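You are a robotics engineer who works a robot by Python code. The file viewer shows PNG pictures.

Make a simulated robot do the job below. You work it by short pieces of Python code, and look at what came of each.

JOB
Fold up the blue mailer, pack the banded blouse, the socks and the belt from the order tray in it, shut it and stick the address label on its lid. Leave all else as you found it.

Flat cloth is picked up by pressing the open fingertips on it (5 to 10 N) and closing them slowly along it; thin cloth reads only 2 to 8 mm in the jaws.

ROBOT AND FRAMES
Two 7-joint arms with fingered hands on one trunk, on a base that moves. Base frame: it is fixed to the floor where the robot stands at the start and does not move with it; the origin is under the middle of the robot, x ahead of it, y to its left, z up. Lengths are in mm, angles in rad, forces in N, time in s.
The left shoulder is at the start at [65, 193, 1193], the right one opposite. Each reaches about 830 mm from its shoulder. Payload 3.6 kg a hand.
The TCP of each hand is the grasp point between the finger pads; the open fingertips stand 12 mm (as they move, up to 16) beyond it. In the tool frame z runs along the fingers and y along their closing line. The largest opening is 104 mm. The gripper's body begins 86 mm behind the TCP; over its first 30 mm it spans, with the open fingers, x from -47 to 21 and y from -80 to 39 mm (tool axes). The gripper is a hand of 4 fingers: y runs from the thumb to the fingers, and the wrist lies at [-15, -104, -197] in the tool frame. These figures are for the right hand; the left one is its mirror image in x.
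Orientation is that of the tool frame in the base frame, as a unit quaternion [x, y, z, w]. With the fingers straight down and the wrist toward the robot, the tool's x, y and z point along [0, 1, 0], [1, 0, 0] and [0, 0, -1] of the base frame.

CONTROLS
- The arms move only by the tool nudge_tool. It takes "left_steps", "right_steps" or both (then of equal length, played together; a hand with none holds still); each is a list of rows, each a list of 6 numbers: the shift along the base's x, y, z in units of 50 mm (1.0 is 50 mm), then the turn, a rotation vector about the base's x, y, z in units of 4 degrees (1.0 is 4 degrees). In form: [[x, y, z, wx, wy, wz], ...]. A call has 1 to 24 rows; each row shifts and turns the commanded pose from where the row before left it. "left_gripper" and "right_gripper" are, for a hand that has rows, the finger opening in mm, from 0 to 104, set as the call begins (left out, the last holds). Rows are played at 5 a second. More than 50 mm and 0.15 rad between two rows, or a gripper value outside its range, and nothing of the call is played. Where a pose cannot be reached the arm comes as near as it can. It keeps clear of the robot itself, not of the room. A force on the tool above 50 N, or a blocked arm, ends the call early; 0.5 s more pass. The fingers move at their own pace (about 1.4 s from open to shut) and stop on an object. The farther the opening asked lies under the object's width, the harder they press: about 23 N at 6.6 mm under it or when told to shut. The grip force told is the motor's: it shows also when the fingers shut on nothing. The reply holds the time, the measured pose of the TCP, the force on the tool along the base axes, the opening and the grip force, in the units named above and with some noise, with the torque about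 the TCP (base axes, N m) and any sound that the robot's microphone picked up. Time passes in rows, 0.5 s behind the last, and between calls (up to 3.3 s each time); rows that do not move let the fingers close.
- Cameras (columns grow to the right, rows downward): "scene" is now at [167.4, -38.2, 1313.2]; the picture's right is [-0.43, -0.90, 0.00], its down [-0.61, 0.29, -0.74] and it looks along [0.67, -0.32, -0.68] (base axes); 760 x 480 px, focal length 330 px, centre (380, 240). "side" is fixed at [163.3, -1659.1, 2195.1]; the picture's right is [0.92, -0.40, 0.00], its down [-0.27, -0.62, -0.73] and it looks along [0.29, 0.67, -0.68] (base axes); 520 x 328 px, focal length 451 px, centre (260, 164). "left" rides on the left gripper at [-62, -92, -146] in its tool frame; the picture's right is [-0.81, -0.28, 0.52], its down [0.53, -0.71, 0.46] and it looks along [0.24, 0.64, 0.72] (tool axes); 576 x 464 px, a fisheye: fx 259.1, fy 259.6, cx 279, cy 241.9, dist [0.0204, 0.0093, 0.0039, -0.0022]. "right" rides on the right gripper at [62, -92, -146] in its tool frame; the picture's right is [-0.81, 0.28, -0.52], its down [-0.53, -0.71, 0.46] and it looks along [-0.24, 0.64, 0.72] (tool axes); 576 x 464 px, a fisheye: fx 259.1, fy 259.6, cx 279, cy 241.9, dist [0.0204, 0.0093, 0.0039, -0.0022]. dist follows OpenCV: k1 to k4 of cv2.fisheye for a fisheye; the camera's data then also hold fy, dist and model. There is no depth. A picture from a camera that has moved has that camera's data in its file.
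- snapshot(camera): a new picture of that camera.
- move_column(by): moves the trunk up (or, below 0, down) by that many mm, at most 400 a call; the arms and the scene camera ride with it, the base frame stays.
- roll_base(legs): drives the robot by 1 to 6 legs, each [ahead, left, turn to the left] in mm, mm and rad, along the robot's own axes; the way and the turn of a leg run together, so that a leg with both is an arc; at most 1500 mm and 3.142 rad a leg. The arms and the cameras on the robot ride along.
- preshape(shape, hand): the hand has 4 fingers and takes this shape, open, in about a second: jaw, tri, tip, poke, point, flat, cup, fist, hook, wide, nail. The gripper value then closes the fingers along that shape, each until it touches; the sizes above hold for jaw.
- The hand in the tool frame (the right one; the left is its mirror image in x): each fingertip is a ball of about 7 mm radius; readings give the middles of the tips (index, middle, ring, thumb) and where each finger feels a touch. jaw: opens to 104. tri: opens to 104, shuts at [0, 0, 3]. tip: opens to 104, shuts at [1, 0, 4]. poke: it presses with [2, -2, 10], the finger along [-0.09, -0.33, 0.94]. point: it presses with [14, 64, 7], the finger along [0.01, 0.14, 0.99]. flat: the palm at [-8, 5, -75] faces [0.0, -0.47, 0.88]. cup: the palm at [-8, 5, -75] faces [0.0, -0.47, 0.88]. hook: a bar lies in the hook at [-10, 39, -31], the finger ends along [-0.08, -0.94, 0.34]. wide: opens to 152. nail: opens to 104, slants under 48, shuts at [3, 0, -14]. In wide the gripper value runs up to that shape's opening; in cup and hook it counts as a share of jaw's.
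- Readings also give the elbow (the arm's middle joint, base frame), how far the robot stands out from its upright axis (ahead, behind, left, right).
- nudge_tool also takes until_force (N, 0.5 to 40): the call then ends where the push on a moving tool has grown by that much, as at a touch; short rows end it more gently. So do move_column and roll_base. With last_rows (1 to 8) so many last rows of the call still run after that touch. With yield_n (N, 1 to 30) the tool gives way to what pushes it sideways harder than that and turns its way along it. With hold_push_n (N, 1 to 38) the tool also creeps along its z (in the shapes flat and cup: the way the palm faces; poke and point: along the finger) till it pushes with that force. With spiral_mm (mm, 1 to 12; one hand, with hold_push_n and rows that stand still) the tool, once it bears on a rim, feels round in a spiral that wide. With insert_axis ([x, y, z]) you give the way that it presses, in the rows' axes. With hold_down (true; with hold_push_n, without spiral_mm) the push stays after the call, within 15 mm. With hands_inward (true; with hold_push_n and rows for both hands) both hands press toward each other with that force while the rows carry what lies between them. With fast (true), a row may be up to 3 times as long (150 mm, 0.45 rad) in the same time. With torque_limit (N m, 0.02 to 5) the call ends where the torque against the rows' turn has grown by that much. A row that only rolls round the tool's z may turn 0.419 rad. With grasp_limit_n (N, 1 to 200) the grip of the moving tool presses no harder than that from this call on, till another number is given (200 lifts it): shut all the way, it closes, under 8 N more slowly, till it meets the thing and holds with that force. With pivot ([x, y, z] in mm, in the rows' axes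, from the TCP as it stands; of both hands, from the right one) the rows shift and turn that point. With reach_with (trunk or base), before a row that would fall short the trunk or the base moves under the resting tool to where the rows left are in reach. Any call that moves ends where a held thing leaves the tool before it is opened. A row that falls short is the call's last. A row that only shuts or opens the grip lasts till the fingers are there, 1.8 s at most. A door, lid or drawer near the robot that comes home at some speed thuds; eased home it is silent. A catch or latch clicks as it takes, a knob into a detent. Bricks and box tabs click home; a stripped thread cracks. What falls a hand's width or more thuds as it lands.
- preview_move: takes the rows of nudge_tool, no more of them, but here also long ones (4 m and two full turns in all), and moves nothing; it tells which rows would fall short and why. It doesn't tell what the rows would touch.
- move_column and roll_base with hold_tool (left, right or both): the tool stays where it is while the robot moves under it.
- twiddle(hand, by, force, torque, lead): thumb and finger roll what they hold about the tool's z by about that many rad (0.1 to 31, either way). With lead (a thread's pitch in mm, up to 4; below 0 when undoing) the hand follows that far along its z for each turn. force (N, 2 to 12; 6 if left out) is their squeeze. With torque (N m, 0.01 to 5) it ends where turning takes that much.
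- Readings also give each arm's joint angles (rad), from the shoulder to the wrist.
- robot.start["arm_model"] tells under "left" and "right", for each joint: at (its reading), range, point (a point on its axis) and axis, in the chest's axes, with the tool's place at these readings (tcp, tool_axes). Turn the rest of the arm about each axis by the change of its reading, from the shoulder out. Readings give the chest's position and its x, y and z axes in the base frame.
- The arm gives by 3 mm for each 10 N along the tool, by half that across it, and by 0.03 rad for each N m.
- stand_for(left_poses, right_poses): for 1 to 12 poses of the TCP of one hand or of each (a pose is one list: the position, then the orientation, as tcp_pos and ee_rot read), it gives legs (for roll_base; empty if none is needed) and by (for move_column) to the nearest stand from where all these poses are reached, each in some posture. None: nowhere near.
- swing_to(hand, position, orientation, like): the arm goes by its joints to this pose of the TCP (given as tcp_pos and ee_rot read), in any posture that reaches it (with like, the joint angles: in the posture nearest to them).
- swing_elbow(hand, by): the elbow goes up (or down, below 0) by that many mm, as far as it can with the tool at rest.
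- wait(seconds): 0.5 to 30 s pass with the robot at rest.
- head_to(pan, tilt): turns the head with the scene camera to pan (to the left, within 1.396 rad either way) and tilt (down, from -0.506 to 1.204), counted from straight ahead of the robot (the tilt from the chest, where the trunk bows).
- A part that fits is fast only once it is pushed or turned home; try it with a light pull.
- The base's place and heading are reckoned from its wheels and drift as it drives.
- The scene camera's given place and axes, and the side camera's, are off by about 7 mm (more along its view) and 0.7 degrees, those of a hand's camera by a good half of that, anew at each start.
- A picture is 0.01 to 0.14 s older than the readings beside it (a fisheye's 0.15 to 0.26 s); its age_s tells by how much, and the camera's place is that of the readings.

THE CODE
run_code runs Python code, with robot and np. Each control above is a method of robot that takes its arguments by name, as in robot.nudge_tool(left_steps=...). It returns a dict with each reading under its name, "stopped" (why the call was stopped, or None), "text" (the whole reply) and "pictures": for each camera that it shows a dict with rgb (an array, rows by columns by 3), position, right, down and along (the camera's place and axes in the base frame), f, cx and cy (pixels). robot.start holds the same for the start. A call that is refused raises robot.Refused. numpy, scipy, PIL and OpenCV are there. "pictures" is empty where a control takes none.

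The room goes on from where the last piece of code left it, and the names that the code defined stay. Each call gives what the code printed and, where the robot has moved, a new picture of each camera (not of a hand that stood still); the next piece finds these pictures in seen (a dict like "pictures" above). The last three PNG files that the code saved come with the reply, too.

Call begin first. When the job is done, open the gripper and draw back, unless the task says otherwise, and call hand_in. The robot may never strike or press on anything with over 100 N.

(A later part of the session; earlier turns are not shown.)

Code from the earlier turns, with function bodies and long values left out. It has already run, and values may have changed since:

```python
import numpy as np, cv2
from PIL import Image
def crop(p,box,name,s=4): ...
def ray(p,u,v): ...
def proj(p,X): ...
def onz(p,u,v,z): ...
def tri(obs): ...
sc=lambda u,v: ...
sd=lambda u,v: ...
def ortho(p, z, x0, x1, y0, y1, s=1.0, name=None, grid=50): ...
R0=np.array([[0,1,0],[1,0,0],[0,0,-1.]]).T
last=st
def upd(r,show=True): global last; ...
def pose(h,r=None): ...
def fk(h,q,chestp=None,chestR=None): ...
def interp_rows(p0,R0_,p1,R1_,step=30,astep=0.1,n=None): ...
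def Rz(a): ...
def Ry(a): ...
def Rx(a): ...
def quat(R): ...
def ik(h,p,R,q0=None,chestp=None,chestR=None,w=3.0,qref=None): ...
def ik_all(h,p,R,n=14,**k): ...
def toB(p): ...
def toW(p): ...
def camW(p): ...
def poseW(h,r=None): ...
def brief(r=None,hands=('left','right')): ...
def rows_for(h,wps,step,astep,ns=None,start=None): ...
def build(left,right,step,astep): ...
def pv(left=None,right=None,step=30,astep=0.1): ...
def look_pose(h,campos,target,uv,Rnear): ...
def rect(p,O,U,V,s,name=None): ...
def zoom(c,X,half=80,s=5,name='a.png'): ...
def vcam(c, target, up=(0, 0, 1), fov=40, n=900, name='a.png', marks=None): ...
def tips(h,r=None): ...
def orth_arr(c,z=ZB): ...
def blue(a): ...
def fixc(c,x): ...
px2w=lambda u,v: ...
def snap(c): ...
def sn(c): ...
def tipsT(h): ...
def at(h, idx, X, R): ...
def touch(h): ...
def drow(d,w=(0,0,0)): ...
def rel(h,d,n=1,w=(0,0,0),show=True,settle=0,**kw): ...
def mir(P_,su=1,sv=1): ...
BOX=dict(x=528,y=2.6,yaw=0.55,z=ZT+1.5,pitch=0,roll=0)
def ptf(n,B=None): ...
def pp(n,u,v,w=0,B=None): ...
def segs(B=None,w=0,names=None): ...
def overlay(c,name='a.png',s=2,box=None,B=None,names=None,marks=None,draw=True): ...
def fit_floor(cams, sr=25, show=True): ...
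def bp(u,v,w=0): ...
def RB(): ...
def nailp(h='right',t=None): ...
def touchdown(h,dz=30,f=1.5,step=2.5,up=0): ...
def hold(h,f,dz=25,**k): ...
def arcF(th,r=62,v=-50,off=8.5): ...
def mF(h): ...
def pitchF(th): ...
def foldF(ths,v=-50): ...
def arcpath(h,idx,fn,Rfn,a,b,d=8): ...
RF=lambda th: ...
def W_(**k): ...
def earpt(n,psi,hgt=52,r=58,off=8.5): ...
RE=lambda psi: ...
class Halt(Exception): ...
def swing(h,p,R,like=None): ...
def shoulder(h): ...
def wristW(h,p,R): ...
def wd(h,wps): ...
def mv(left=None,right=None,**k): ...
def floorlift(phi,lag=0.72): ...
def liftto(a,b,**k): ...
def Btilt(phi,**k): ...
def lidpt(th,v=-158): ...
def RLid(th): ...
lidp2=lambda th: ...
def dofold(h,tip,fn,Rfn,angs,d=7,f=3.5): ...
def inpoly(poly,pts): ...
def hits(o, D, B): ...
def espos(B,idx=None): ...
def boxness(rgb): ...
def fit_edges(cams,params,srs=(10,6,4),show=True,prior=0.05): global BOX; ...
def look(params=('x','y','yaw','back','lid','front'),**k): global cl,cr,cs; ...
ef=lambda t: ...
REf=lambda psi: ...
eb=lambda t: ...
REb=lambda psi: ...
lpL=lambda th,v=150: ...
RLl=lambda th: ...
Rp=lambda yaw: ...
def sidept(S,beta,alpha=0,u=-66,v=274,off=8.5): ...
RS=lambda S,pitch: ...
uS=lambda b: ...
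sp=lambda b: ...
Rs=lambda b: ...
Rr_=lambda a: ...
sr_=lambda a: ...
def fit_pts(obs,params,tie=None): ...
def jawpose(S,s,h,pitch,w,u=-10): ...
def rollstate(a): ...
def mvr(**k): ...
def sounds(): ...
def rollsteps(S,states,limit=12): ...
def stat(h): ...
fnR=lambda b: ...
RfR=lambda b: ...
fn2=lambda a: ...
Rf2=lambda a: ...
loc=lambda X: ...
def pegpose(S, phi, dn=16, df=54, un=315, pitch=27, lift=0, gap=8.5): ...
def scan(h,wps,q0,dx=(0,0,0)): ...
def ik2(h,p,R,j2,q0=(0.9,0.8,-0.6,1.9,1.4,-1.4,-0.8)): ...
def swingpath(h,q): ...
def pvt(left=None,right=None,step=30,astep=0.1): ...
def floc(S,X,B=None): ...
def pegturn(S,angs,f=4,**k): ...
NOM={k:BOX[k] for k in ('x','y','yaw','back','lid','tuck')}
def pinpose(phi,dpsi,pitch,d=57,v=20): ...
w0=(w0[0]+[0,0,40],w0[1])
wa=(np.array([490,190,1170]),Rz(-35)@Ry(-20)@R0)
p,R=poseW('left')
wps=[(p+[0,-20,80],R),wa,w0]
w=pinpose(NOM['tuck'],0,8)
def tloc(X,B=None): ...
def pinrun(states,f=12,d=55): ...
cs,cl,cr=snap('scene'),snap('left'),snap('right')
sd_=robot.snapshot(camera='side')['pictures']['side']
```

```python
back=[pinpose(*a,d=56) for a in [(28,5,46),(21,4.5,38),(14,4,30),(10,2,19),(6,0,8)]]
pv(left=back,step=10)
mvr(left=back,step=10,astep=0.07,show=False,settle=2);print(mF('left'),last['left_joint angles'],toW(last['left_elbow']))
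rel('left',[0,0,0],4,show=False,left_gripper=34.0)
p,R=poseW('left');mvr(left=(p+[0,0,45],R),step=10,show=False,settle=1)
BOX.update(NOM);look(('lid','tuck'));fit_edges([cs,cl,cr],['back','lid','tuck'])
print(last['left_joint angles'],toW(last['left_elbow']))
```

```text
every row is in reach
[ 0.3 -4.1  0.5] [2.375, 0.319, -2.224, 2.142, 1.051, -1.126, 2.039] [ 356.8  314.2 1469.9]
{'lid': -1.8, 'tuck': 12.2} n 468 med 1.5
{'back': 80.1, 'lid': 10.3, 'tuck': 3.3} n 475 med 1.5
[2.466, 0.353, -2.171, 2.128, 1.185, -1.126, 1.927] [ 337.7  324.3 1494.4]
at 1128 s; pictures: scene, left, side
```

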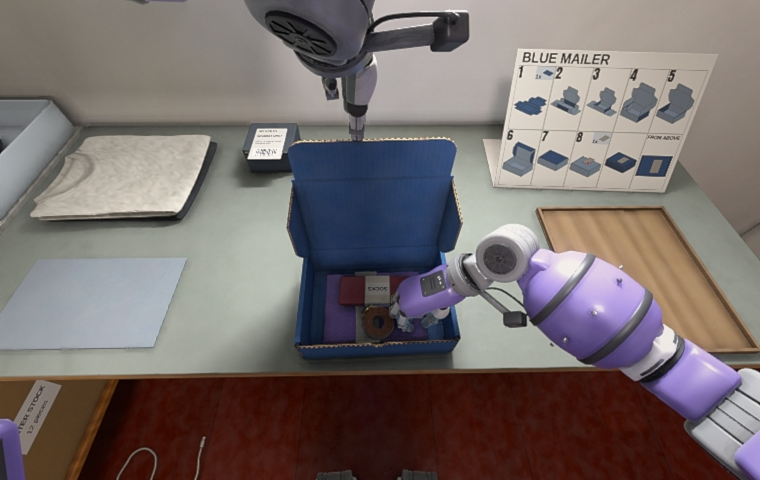

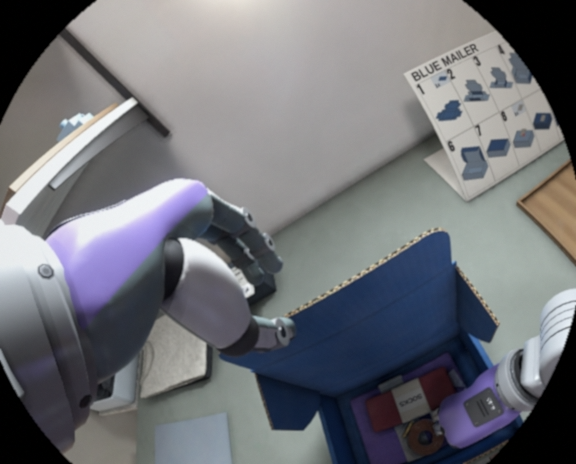

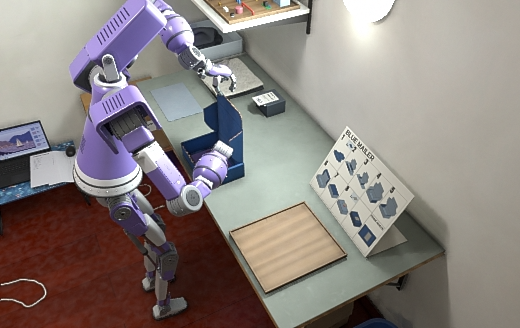

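```python
r=upd(robot.roll_base(legs=[[-90,0,0]],hold_tool='both'),False);print(r['stopped'],r.get('right_still pressing with'),r['right_wrist_force'],shoulder('left'),last['left_joint angles'],toW(last['left_elbow']))
r=upd(robot.swing_elbow(hand='left',by=-300),False);print(r['stopped'],last['left_joint angles'],toW(last['left_elbow']),poseW('left')[0])
BOX.update(NOM);look(('x','y','yaw'));fit_edges([cs,cl,cr],['x','y','yaw','lid','tuck'])
NOM={k:BOX[k] for k in ('x','y','yaw','back','lid','tuck')}
PATH=[(6,0,8),(12,1,30),(25,2,46),(45,3,60),(70,4,72),(90,5,78),(104,5,82)]
wps=[pinpose(*a) for a in PATH];print(wd('left',wps));pv(left=wps,step=12,astep=0.07)
```

```text
None 14 [0.8, 0.9, 14.1] [  10.7  235.8 1303.4] [2.354, 0.311, -2.192, 1.782, 1.227, -1.007, 1.672] [ 271.7  310.1 1465.3]
None [1.22, 0.176, -0.728, 1.785, 0.293, -1.892, 0.82] [ 292.8  272.7 1169.3] [ 531.5   73.  1171.7]
{'x': 441.3, 'y': 46.9, 'yaw': 2.2} n 535 med 0.97
{'x': 442.4, 'y': 47.1, 'yaw': 2.5, 'lid': 1.3, 'tuck': 5.7} n 569 med 1.01
[420. 362. 341. 349. 381. 412. 437.]
every row is in reach
at 1133 s; pictures: scene, side
```

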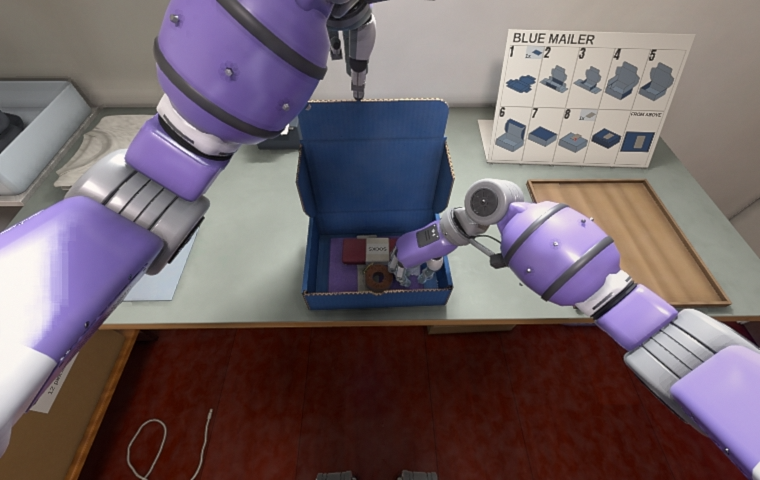

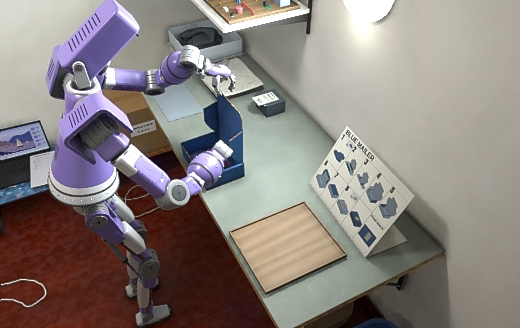

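```python
w=pinpose(NOM['tuck'],0,8,d=54)
mv(left=(w[0]+[0,0,35],w[1]),step=10,show=False)
mv(left=w,step=6,show=False,until_force=2,settle=2);print(last['stopped'],touch('left'),last['left_joint angles'])
look(('lid','tuck'));print(tloc(tips('left')))
overlay(cl,'b.png',s=2)
rel('left',[0,0,0],5,show=False,left_gripper=0.0,grasp_limit_n=200);print(touch('left'),mF('left'))
assert touch('left')
def pinrun(states,f=13,d=55):
    for a,b in zip(states[:-1],states[1:]):
        n=max(2,int(np.ceil(max(abs(b[0]-a[0]),abs(b[2]-a[2]))/4)))
        W=[pinpose(*(np.array(a)+(np.array(b)-np.array(a))*t),d=d) for t in np.linspace(0,1,n+1)[1:]]
        pvt(left=W,step=10)
        mvr(left=W,step=10,astep=0.1,show=False,settle=2,until_force=f)
        print(b,last['stopped'],mF('left'),last['left_torque'],touch('left'),last['left_joint angles'])
        if last['stopped']: raise Halt('force')
pinrun([(6,0,8),(12,0,30),(25,1,46),(45,2,58)])
BOX.update(tuck=35,lid=NOM['lid']+10,back=84);look(('lid','tuck'));fit_edges([cs,cl,cr],['back','lid','tuck'])
print(tloc(tips('left')))
overlay(cl,'a.png',s=2)
```

```text
None None [1.169, 0.244, -0.826, 1.796, 0.309, -1.777, 0.887]
{'lid': 1.6, 'tuck': 4.1} n 547 med 1.0
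[[ 57.9  11.3 -23.6]
 [ 55.6  29.1 -22.9]
 [111.6  44.2  13.2]
 [ 51.9  19.4  26.1]]
[[-7.9, 2.3, 3.2], [7.1, 1.8, 2.8], None, [-0.7, -1.1, 3.5]] [-0.1  0.   0.2]
(12, 0, 30) None [-0.2 -1.1  0.1] [-0.02, 0.14, 0.01] [[-7.9, 3.6, 1.4], [10.3, 2.6, 1.7], None, [-0.5, -1.0, 4.4]] [1.037, 0.361, -0.984, 2.04, -0.073, -1.607, 1.037]
(25, 1, 46) None [-1.2  1.5  1.3] [-0.07, 0.19, 0.02] [[-10.0, 5.3, -1.0], [9.0, 4.4, 1.7], None, [-1.6, -1.2, 4.9]] [0.932, 0.426, -1.133, 2.117, -0.464, -1.497, 1.189]
(45, 2, 58) None [-2.5  4.  12.1] [0.01, 0.04, 0.0] [[-9.6, 3.9, 1.5], [9.3, 4.1, 2.4], None, [0.5, 0.4, 4.0]] [0.829, 0.459, -1.251, 2.103, -0.843, -1.428, 1.34]
{'lid': 12.2, 'tuck': 27.9} n 402 med 1.0
{'back': 84.7, 'lid': 10.9, 'tuck': 28.8} n 406 med 1.0
[[ 54.6  10.4  -5.7]
 [ 55.5  29.5  -6.9]
 [114.5  45.   32.8]
 [ 51.7  19.3   5.9]]
at 1145 s; pictures: scene, left, side, b.png, a.png
```

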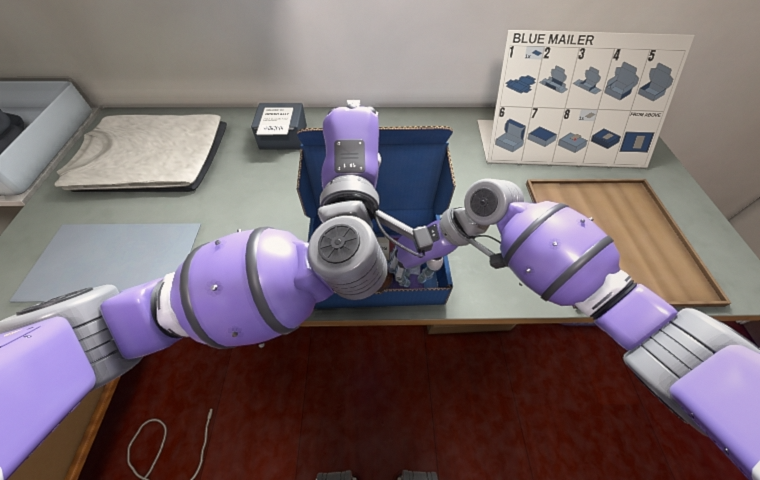

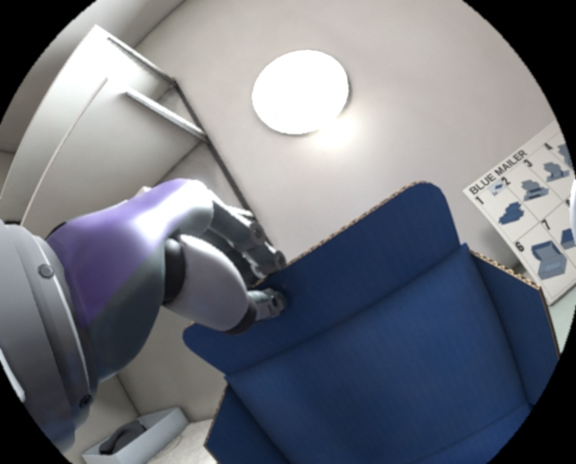

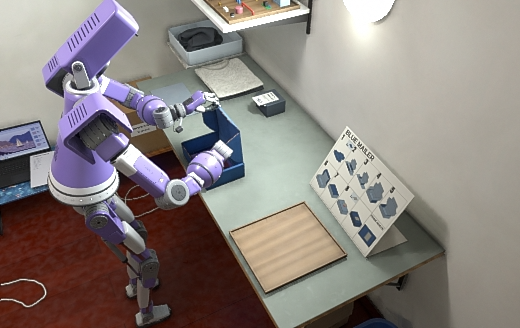

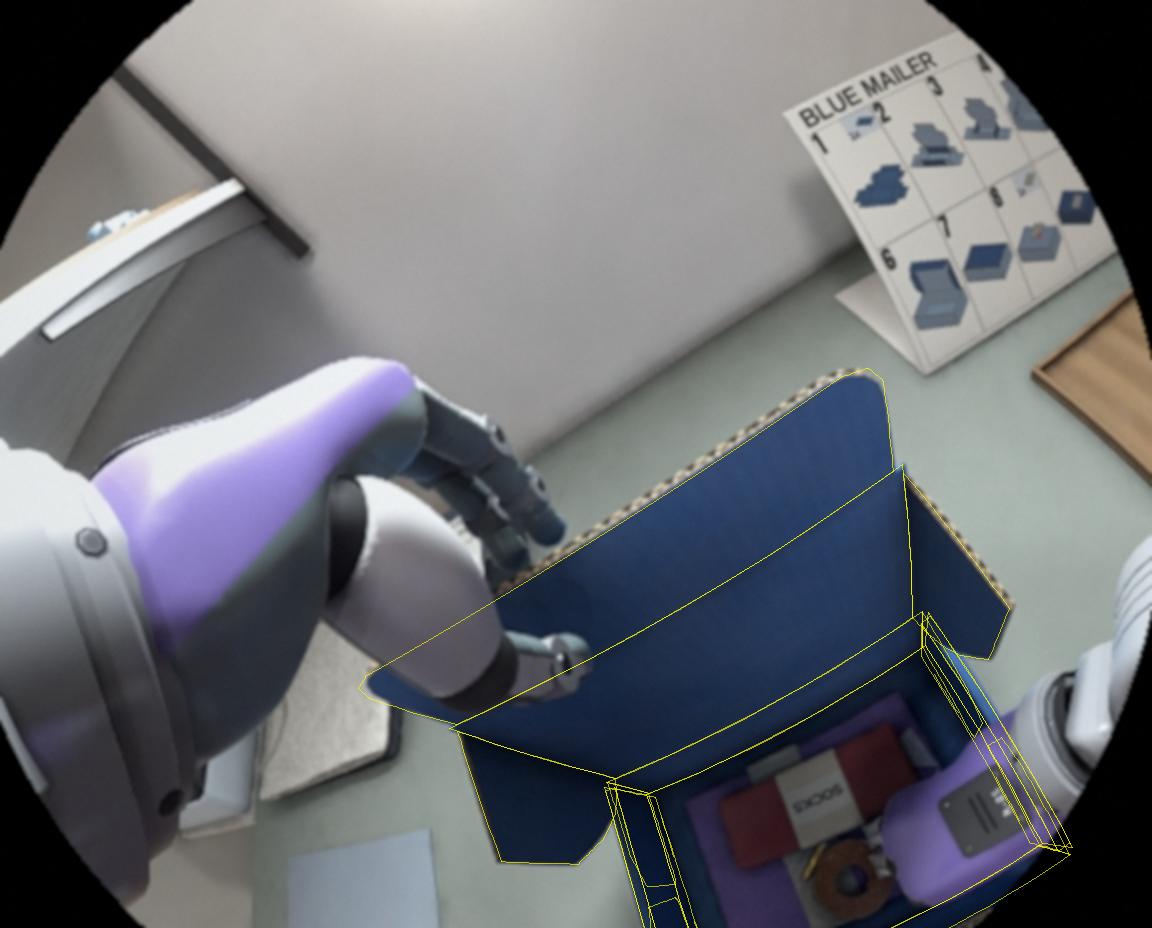

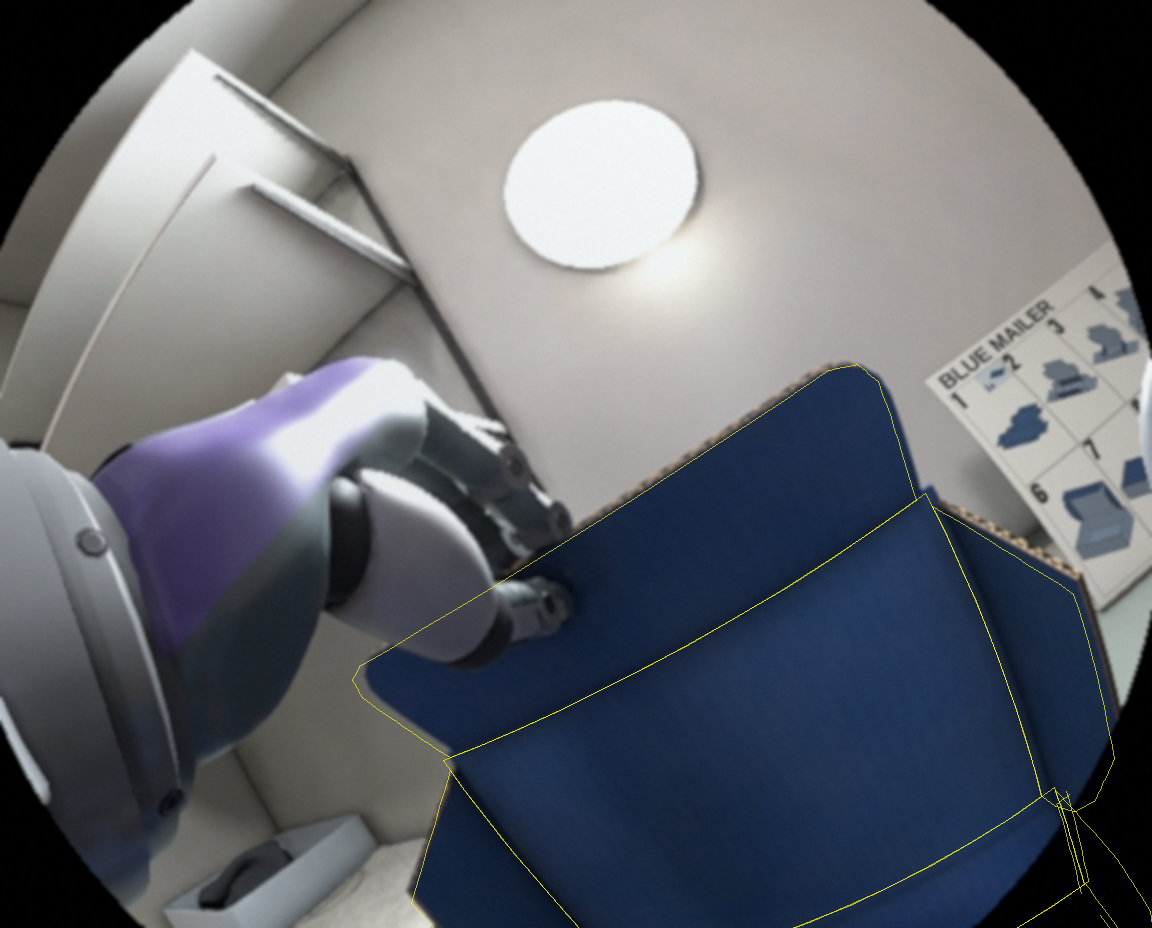

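```python
pinrun([(45,2,58),(55,4,66),(70,5,73),(88,5,78)],f=5)
BOX.update(tuck=80,lid=NOM['lid']+12,back=84);look(('lid','tuck'));fit_edges([cs,cl,cr],['back','lid','tuck'])
print(tloc(tips('left')))
overlay(cl,'a.png',s=2);overlay(cs,'b.png',s=3,box=(250,80,520,340))
```

```text
(55, 4, 66) None [-1.9 -1.1  6.8] [0.06, -0.03, -0.05] [[-2.6, 2.3, 3.1], [7.8, 1.8, 2.1], None, [0.9, -1.0, 3.5]] [0.784, 0.475, -1.333, 2.04, -1.065, -1.41, 1.473]
(70, 5, 73) None [-1.2 -3.5  5.6] [-0.04, -0.01, 0.04] [[-11.1, 1.2, 3.0], [8.9, 0.5, 3.5], None, [-0.7, -2.2, 3.1]] [0.744, 0.473, -1.384, 1.953, -1.265, -1.422, 1.6]
(88, 5, 78) None [-1.5 -1.1  6.4] [0.03, -0.14, 0.05] [[-8.9, 0.7, 4.8], [6.6, 2.5, 7.2], None, [0.3, -3.1, 2.7]] [0.733, 0.456, -1.44, 1.841, -1.396, -1.456, 1.721]
{'lid': 11.3, 'tuck': 86.5} n 472 med 1.0
{'back': 86.3, 'lid': 8.1, 'tuck': 87.8} n 470 med 1.0
[[ 54.8  13.   -7.6]
 [ 54.8  29.3  -8.6]
 [124.1  45.3 -15.8]
 [ 57.8  20.2   3.5]]
at 1150 s; pictures: scene, left, side, a.png, b.png
```

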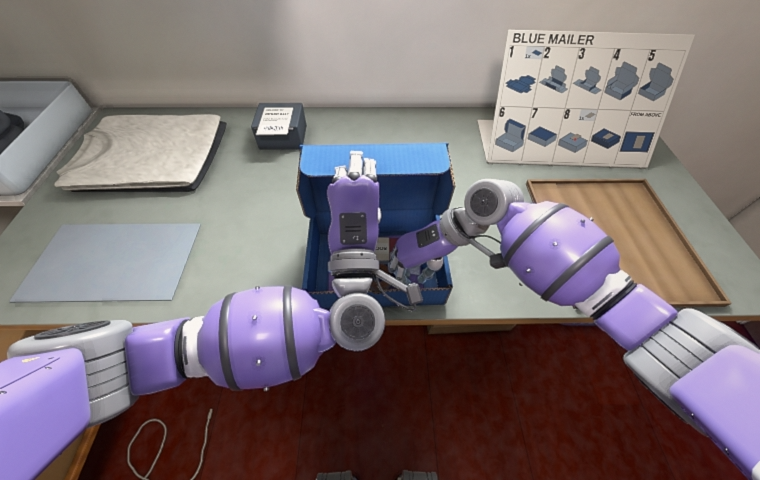

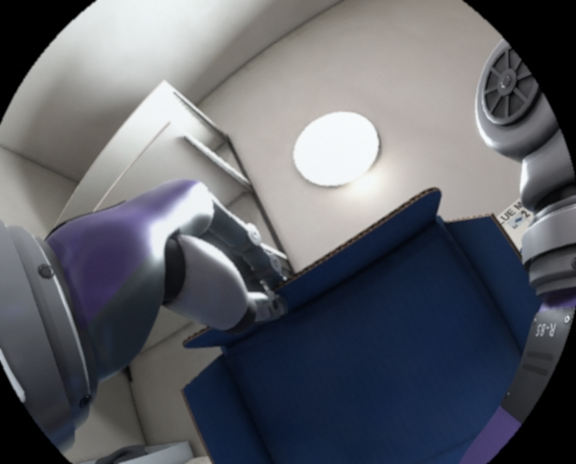

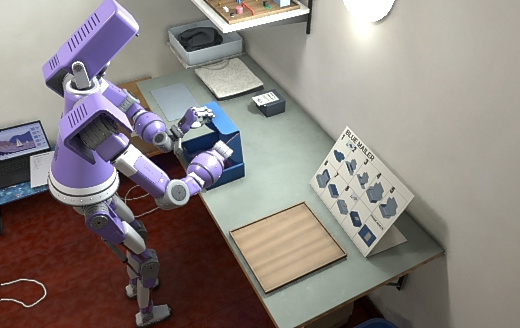

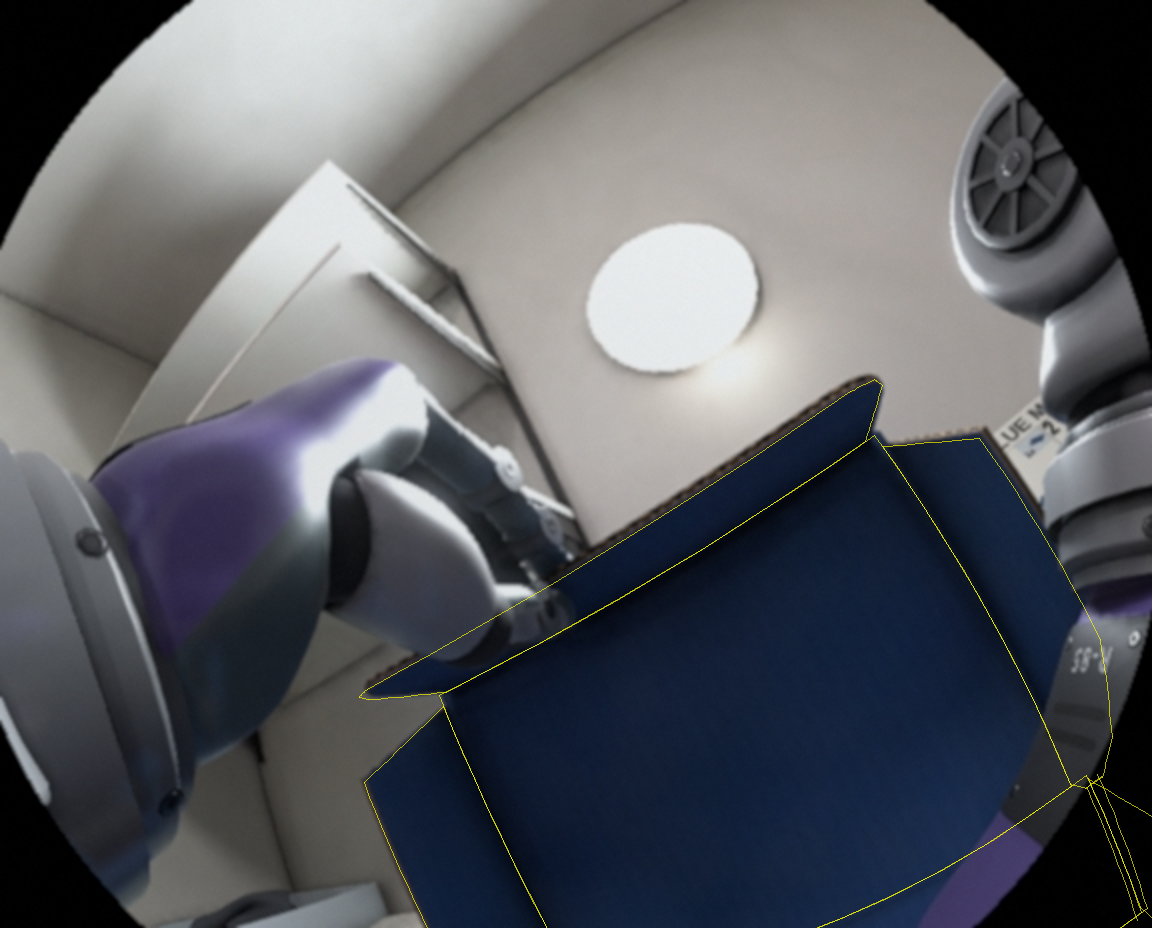

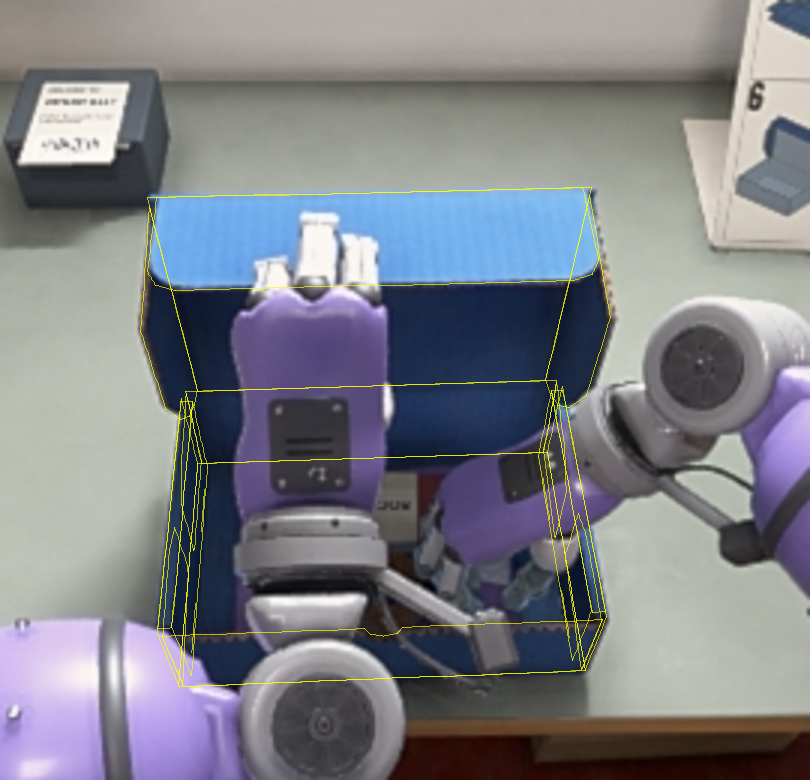

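```python
pinrun([(88,5,78),(107,3,88)],f=5)
BOX.update(tuck=105,lid=6,back=86.3);look(('lid','tuck'))
pinrun([(107,3,88),(85,2,76),(62,1,62)],f=12)
rel('left',[0,0,0],4,show=False,left_gripper=34.0);print(touch('left'))
p,R=poseW('left');wl=[(p-R[:,2]*45,R),(np.array([400,280,1080]),Rz(-60)@Ry(-40)@R0)];print(wd('left',wl));pvt(left=wl)
mvr(left=wl,step=18,show=False,settle=1);print(last['left_joint angles'])
BOX.update(tuck=62,lid=3);look(('x','y','yaw','lid','tuck'));fit_edges([cs,cl,cr],['x','y','yaw','lid','tuck','dustL','dustR'])
overlay(cl,'a.png',s=2);overlay(cs,'b.png',s=3,box=(250,80,520,340))
```

```text
(107, 3, 88) None [-1.   0.7  9.3] [0.05, -0.32, 0.04] [[-7.9, 0.8, 2.9], [4.5, 3.0, 9.2], None, [0.6, -4.4, -1.9]] [0.74, 0.386, -1.48, 1.564, -1.609, -1.531, 1.943]
{'lid': 5.9, 'tuck': 108.6} n 442 med 0.99
(85, 2, 76) None [-0.4 -1.4  2.3] [-0.02, -0.1, 0.03] [[-7.4, 1.0, 3.7], [5.6, 0.9, 6.0], None, [0.3, -2.3, 1.4]] [0.737, 0.463, -1.398, 1.862, -1.333, -1.405, 1.681]
(62, 1, 62) None [ 0.5 -3.5 -0. ] [-0.02, 0.0, 0.01] [[-7.0, 0.5, 3.4], [8.2, 0.9, 1.9], None, [0.0, -3.6, 1.6]] [0.782, 0.464, -1.29, 2.058, -0.967, -1.41, 1.417]
None
[323. 401.]
[0.103, 1.283, -0.164, 1.873, -0.56, 0.714, 1.653]
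{'x': 441.8, 'y': 45.9, 'yaw': 2.2, 'lid': 3.7, 'tuck': 67.4} n 710 med 0.82
{'x': 441.8, 'y': 45.9, 'yaw': 2.2, 'lid': 3.8, 'tuck': 67.4, 'dustL': 88.2, 'dustR': 88.4} n 711 med 0.73
at 1164 s; pictures: scene, left, side, a.png, b.png
```

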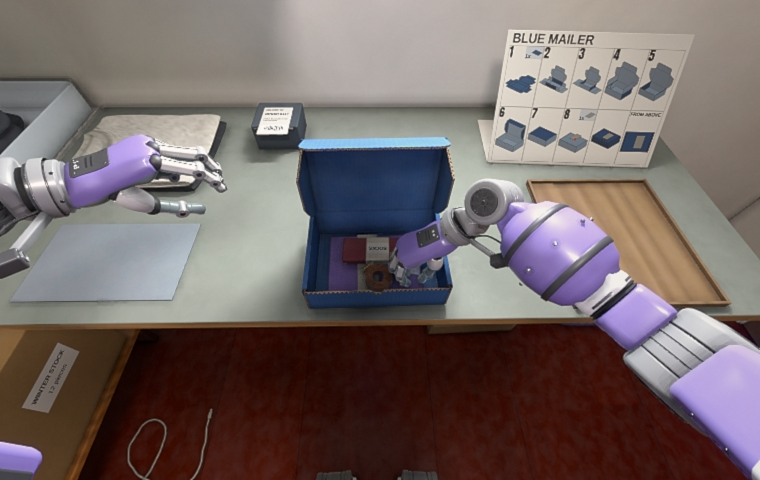

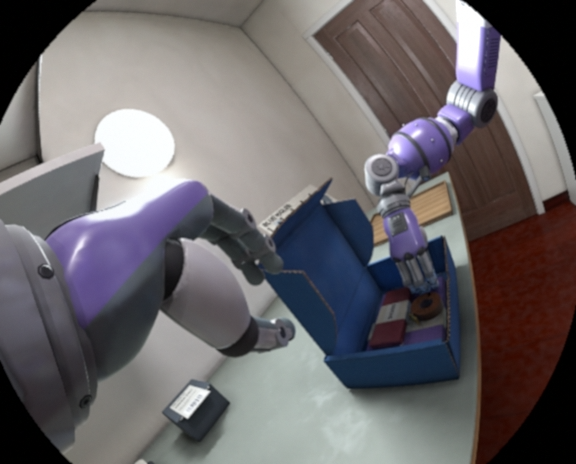

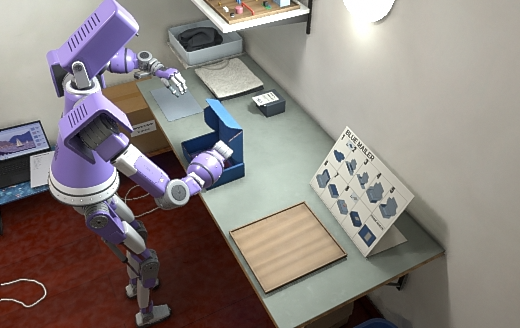

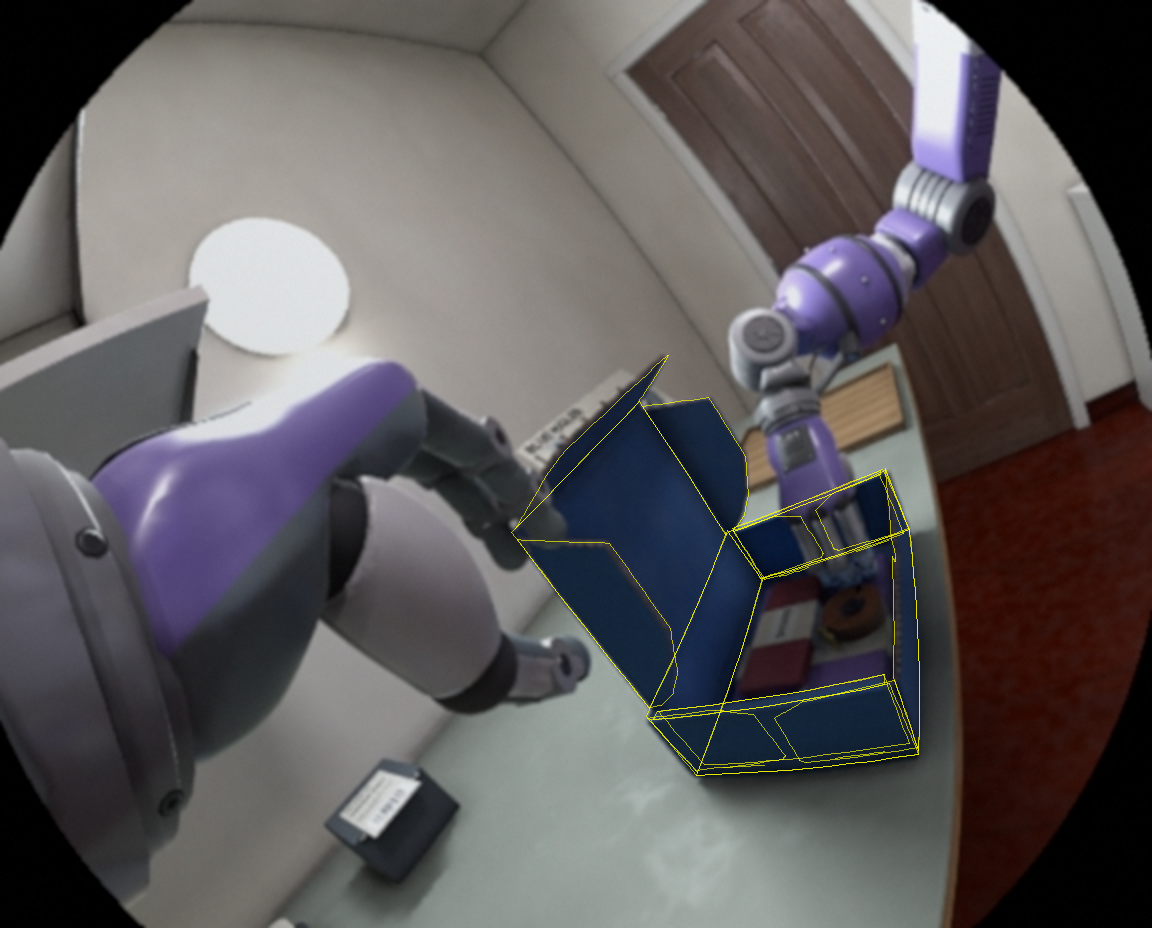

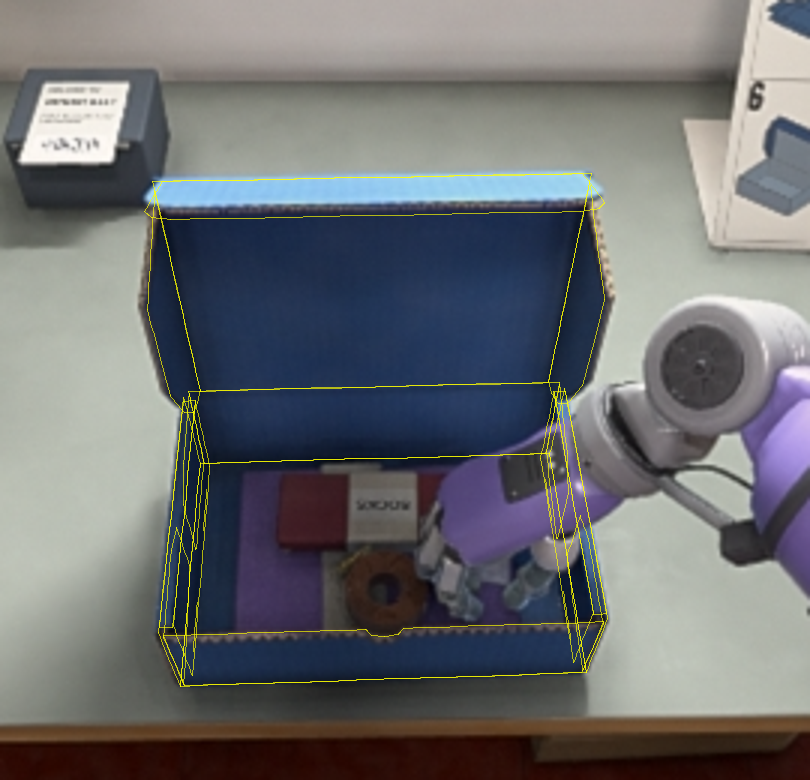

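```python
BOX.update(dustL=86,dustR=85,tuck=64)
p,R=poseW('right')
wr=[(p+[0,0,25],R),(p+[-15,-5,105],R),(np.array([400,-260,990]),Rz(85)@Ry(-10)@R0)];pvt(right=wr)
mvr(right=wr,step=18,show=False)
look(('x','y','yaw'));fit_edges([cs,cl,cr],['x','y','yaw','back','lid','tuck','front'])
CB=dict(BOX)   # nominal box for the closing
def Bd(delta,phi=64,back=88.5):
    B=dict(CB);B.update(back=back,lid=180-delta-back,tuck=phi);return B
def bpose(delta,pitch,w,s=22,v=0,off=9,back=88.5):
    R=Rz(CB['yaw'])@Ry(-pitch)@R0
    return (pp('lid',339-s,v,-off,Bd(delta,back=back))-R@np.array([0,w/2+7,4]),R)
def apose(du=0,dz=0,w=70):
    R=RB()@Ry(-20)@Rz(90)@R0
    return (bp(89+2+13+7+du,0,58+dz),R)
ws=[bpose(d,-5,100) for d in (100,90,75,60,45,33)]+[bpose(33,-3,50),bpose(33,20,42),bpose(33,39,42),bpose(18,54,42),bpose(10,20,42),bpose(0,0,42)]
print(wd('left',ws),wd('right',apose()))
wl=(np.array([470,150,1150]),Rz(-15)@R0)
for j2 in (0.3,0.5,0.7): print(j2,ik2('left',*wl,j2,q0=[1.2,0.3,-0.8,1.8,0.3,-1.8,0.8]))
print(last['left_joint angles'])
```

```text
{'x': 441.9, 'y': 46.4, 'yaw': 2.2} n 792 med 0.94
{'x': 441.5, 'y': 46.4, 'yaw': 2.2, 'back': 89.8, 'lid': -1.5, 'tuck': 65.9, 'front': 93.8} n 756 med 0.66
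[450. 426. 392. 362. 339. 329. 344. 324. 348. 411. 343. 357.] [551.]
0.3 (array([ 1. ,  0.3, -0.4,  2. ,  0.5, -2. ,  0.4]), np.float64(1.719698073143179e-13), np.float64(0.02783831428936745))
0.5 (array([ 1.1,  0.5, -0.6,  2. ,  0.7, -1.8,  0.6]), np.float64(3.772226298870856e-13), np.float64(0.17484921519133168))
0.7 (array([ 1.3,  0.7, -0.9,  2. ,  0.9, -1.6,  0.8]), np.float64(2.5755845679379323e-13), np.float64(0.39415258520979557))
[0.103, 1.283, -0.164, 1.873, -0.56, 0.712, 1.653]
at 1168 s; pictures: scene, right, side
```

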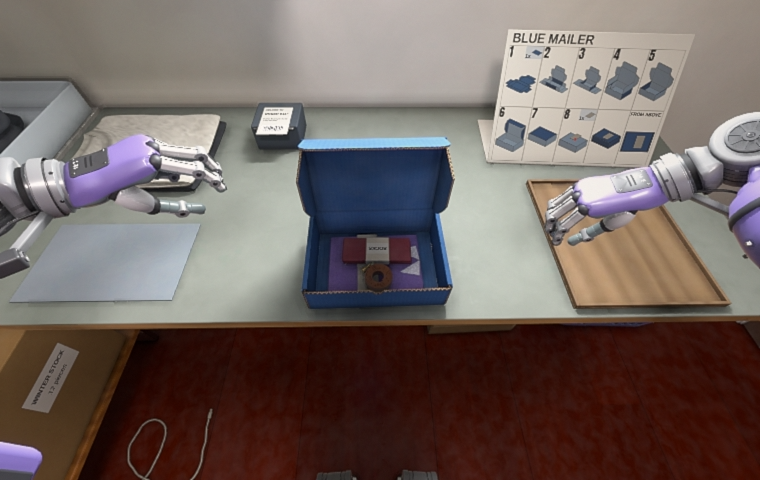

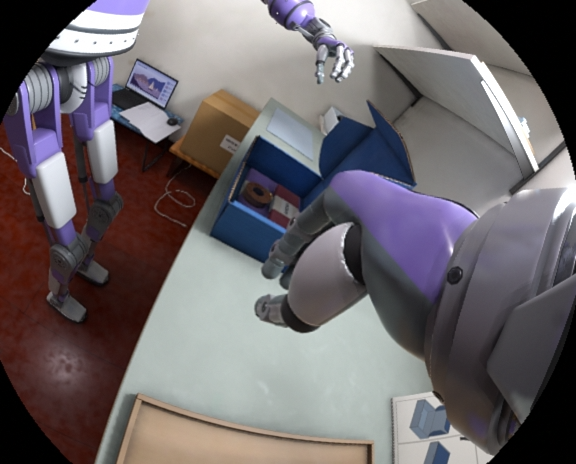

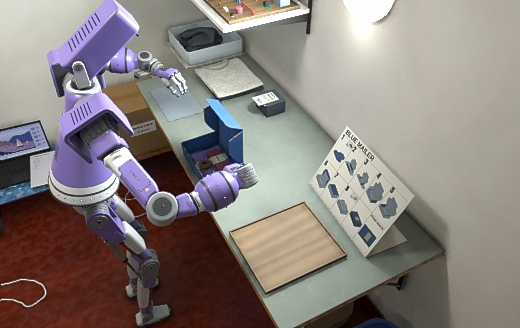

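```python
wl=(np.array([420,270,1140]),Rz(-25)@Ry(-10)@R0)
q,e,m=ik2('left',*wl,0.6,q0=[1.1,0.6,-0.6,2.0,0.7,-1.7,0.6]);print(q,e,m);swingpath('left',q)
overlay(cl,'a.png',s=4,box=(300,200,490,400));overlay(cr,'b.png',s=4,box=(190,80,430,280))
```

```text
[ 0.6  0.6  0.1  2.3  0.9 -1.7  0.1] 1.5203815131632864e-13 0.25264671664620675
[ 401.  281. 1079.] [  33.  534. 1209.]
[ 497.  298. 1179.] [  44.  519. 1174.]
[ 541.  347. 1221.] [  62.  499. 1142.]
[ 541.  362. 1201.] [  86.  475. 1116.]
[ 500.  323. 1162.] [ 114.  447. 1096.]
[ 420.  270. 1140.] [ 145.  415. 1084.]
at 1168 s; pictures: a.png, b.png
```

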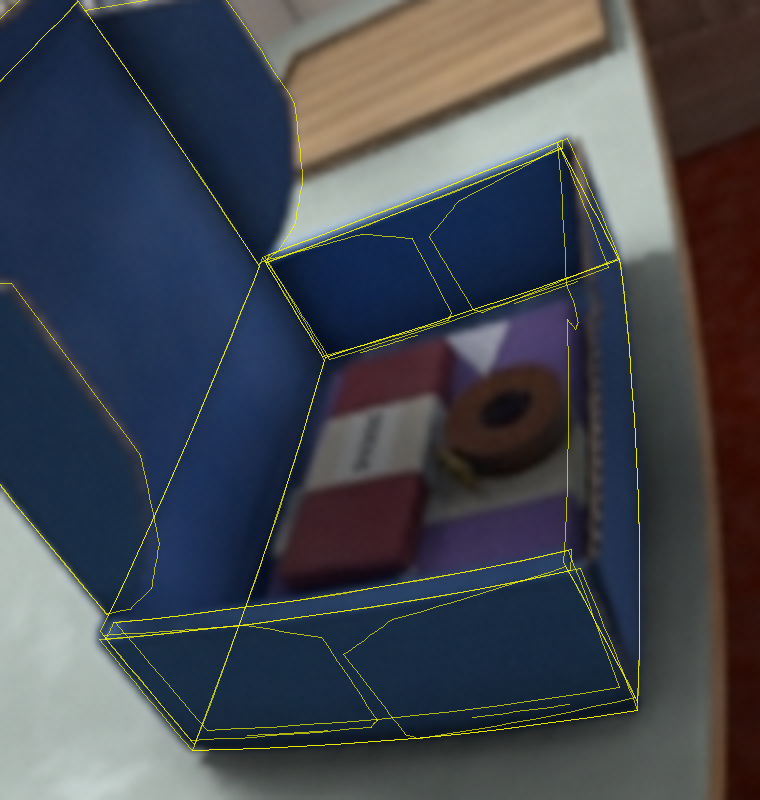

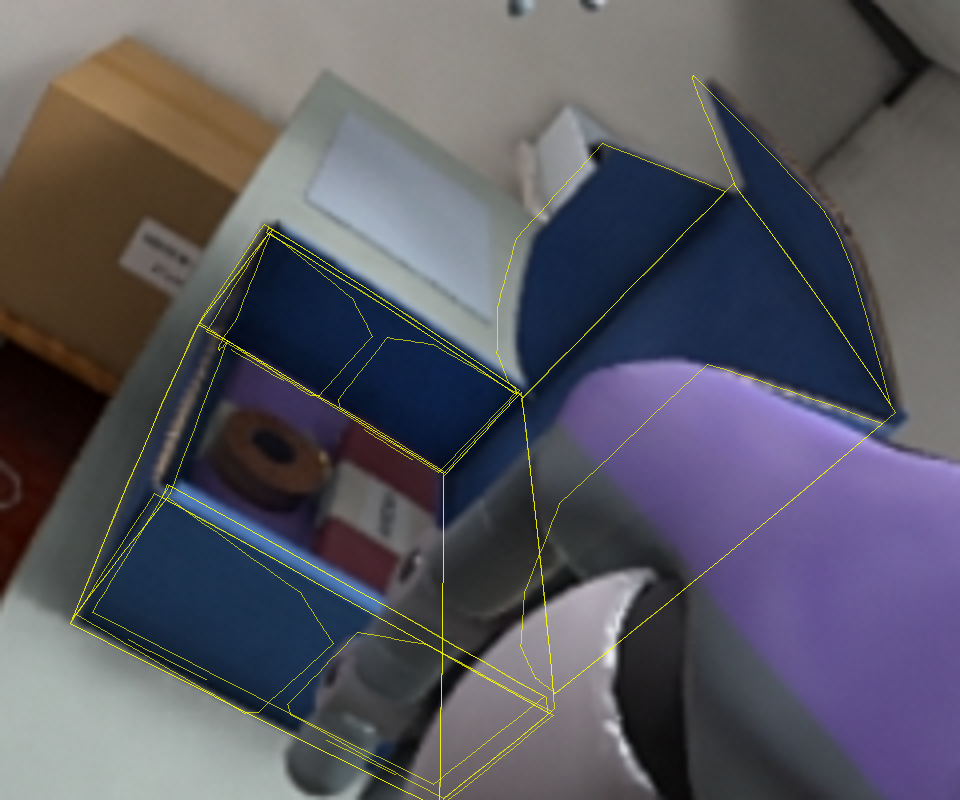

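```python
Image.fromarray(cl['rgb']).resize((1152,928)).save('a.png');Image.fromarray(cr['rgb']).resize((1152,928)).save('b.png')
sd=snap('side');Image.fromarray(sd['rgb']).resize((1040,656)).save('c.png');print(cl['position'],cr['position'])
```

```text
[ 266.1  381.4 1131.4] [ 330.3 -372.3 1111.7]
at 1168 s; pictures: a.png, b.png, c.png
```

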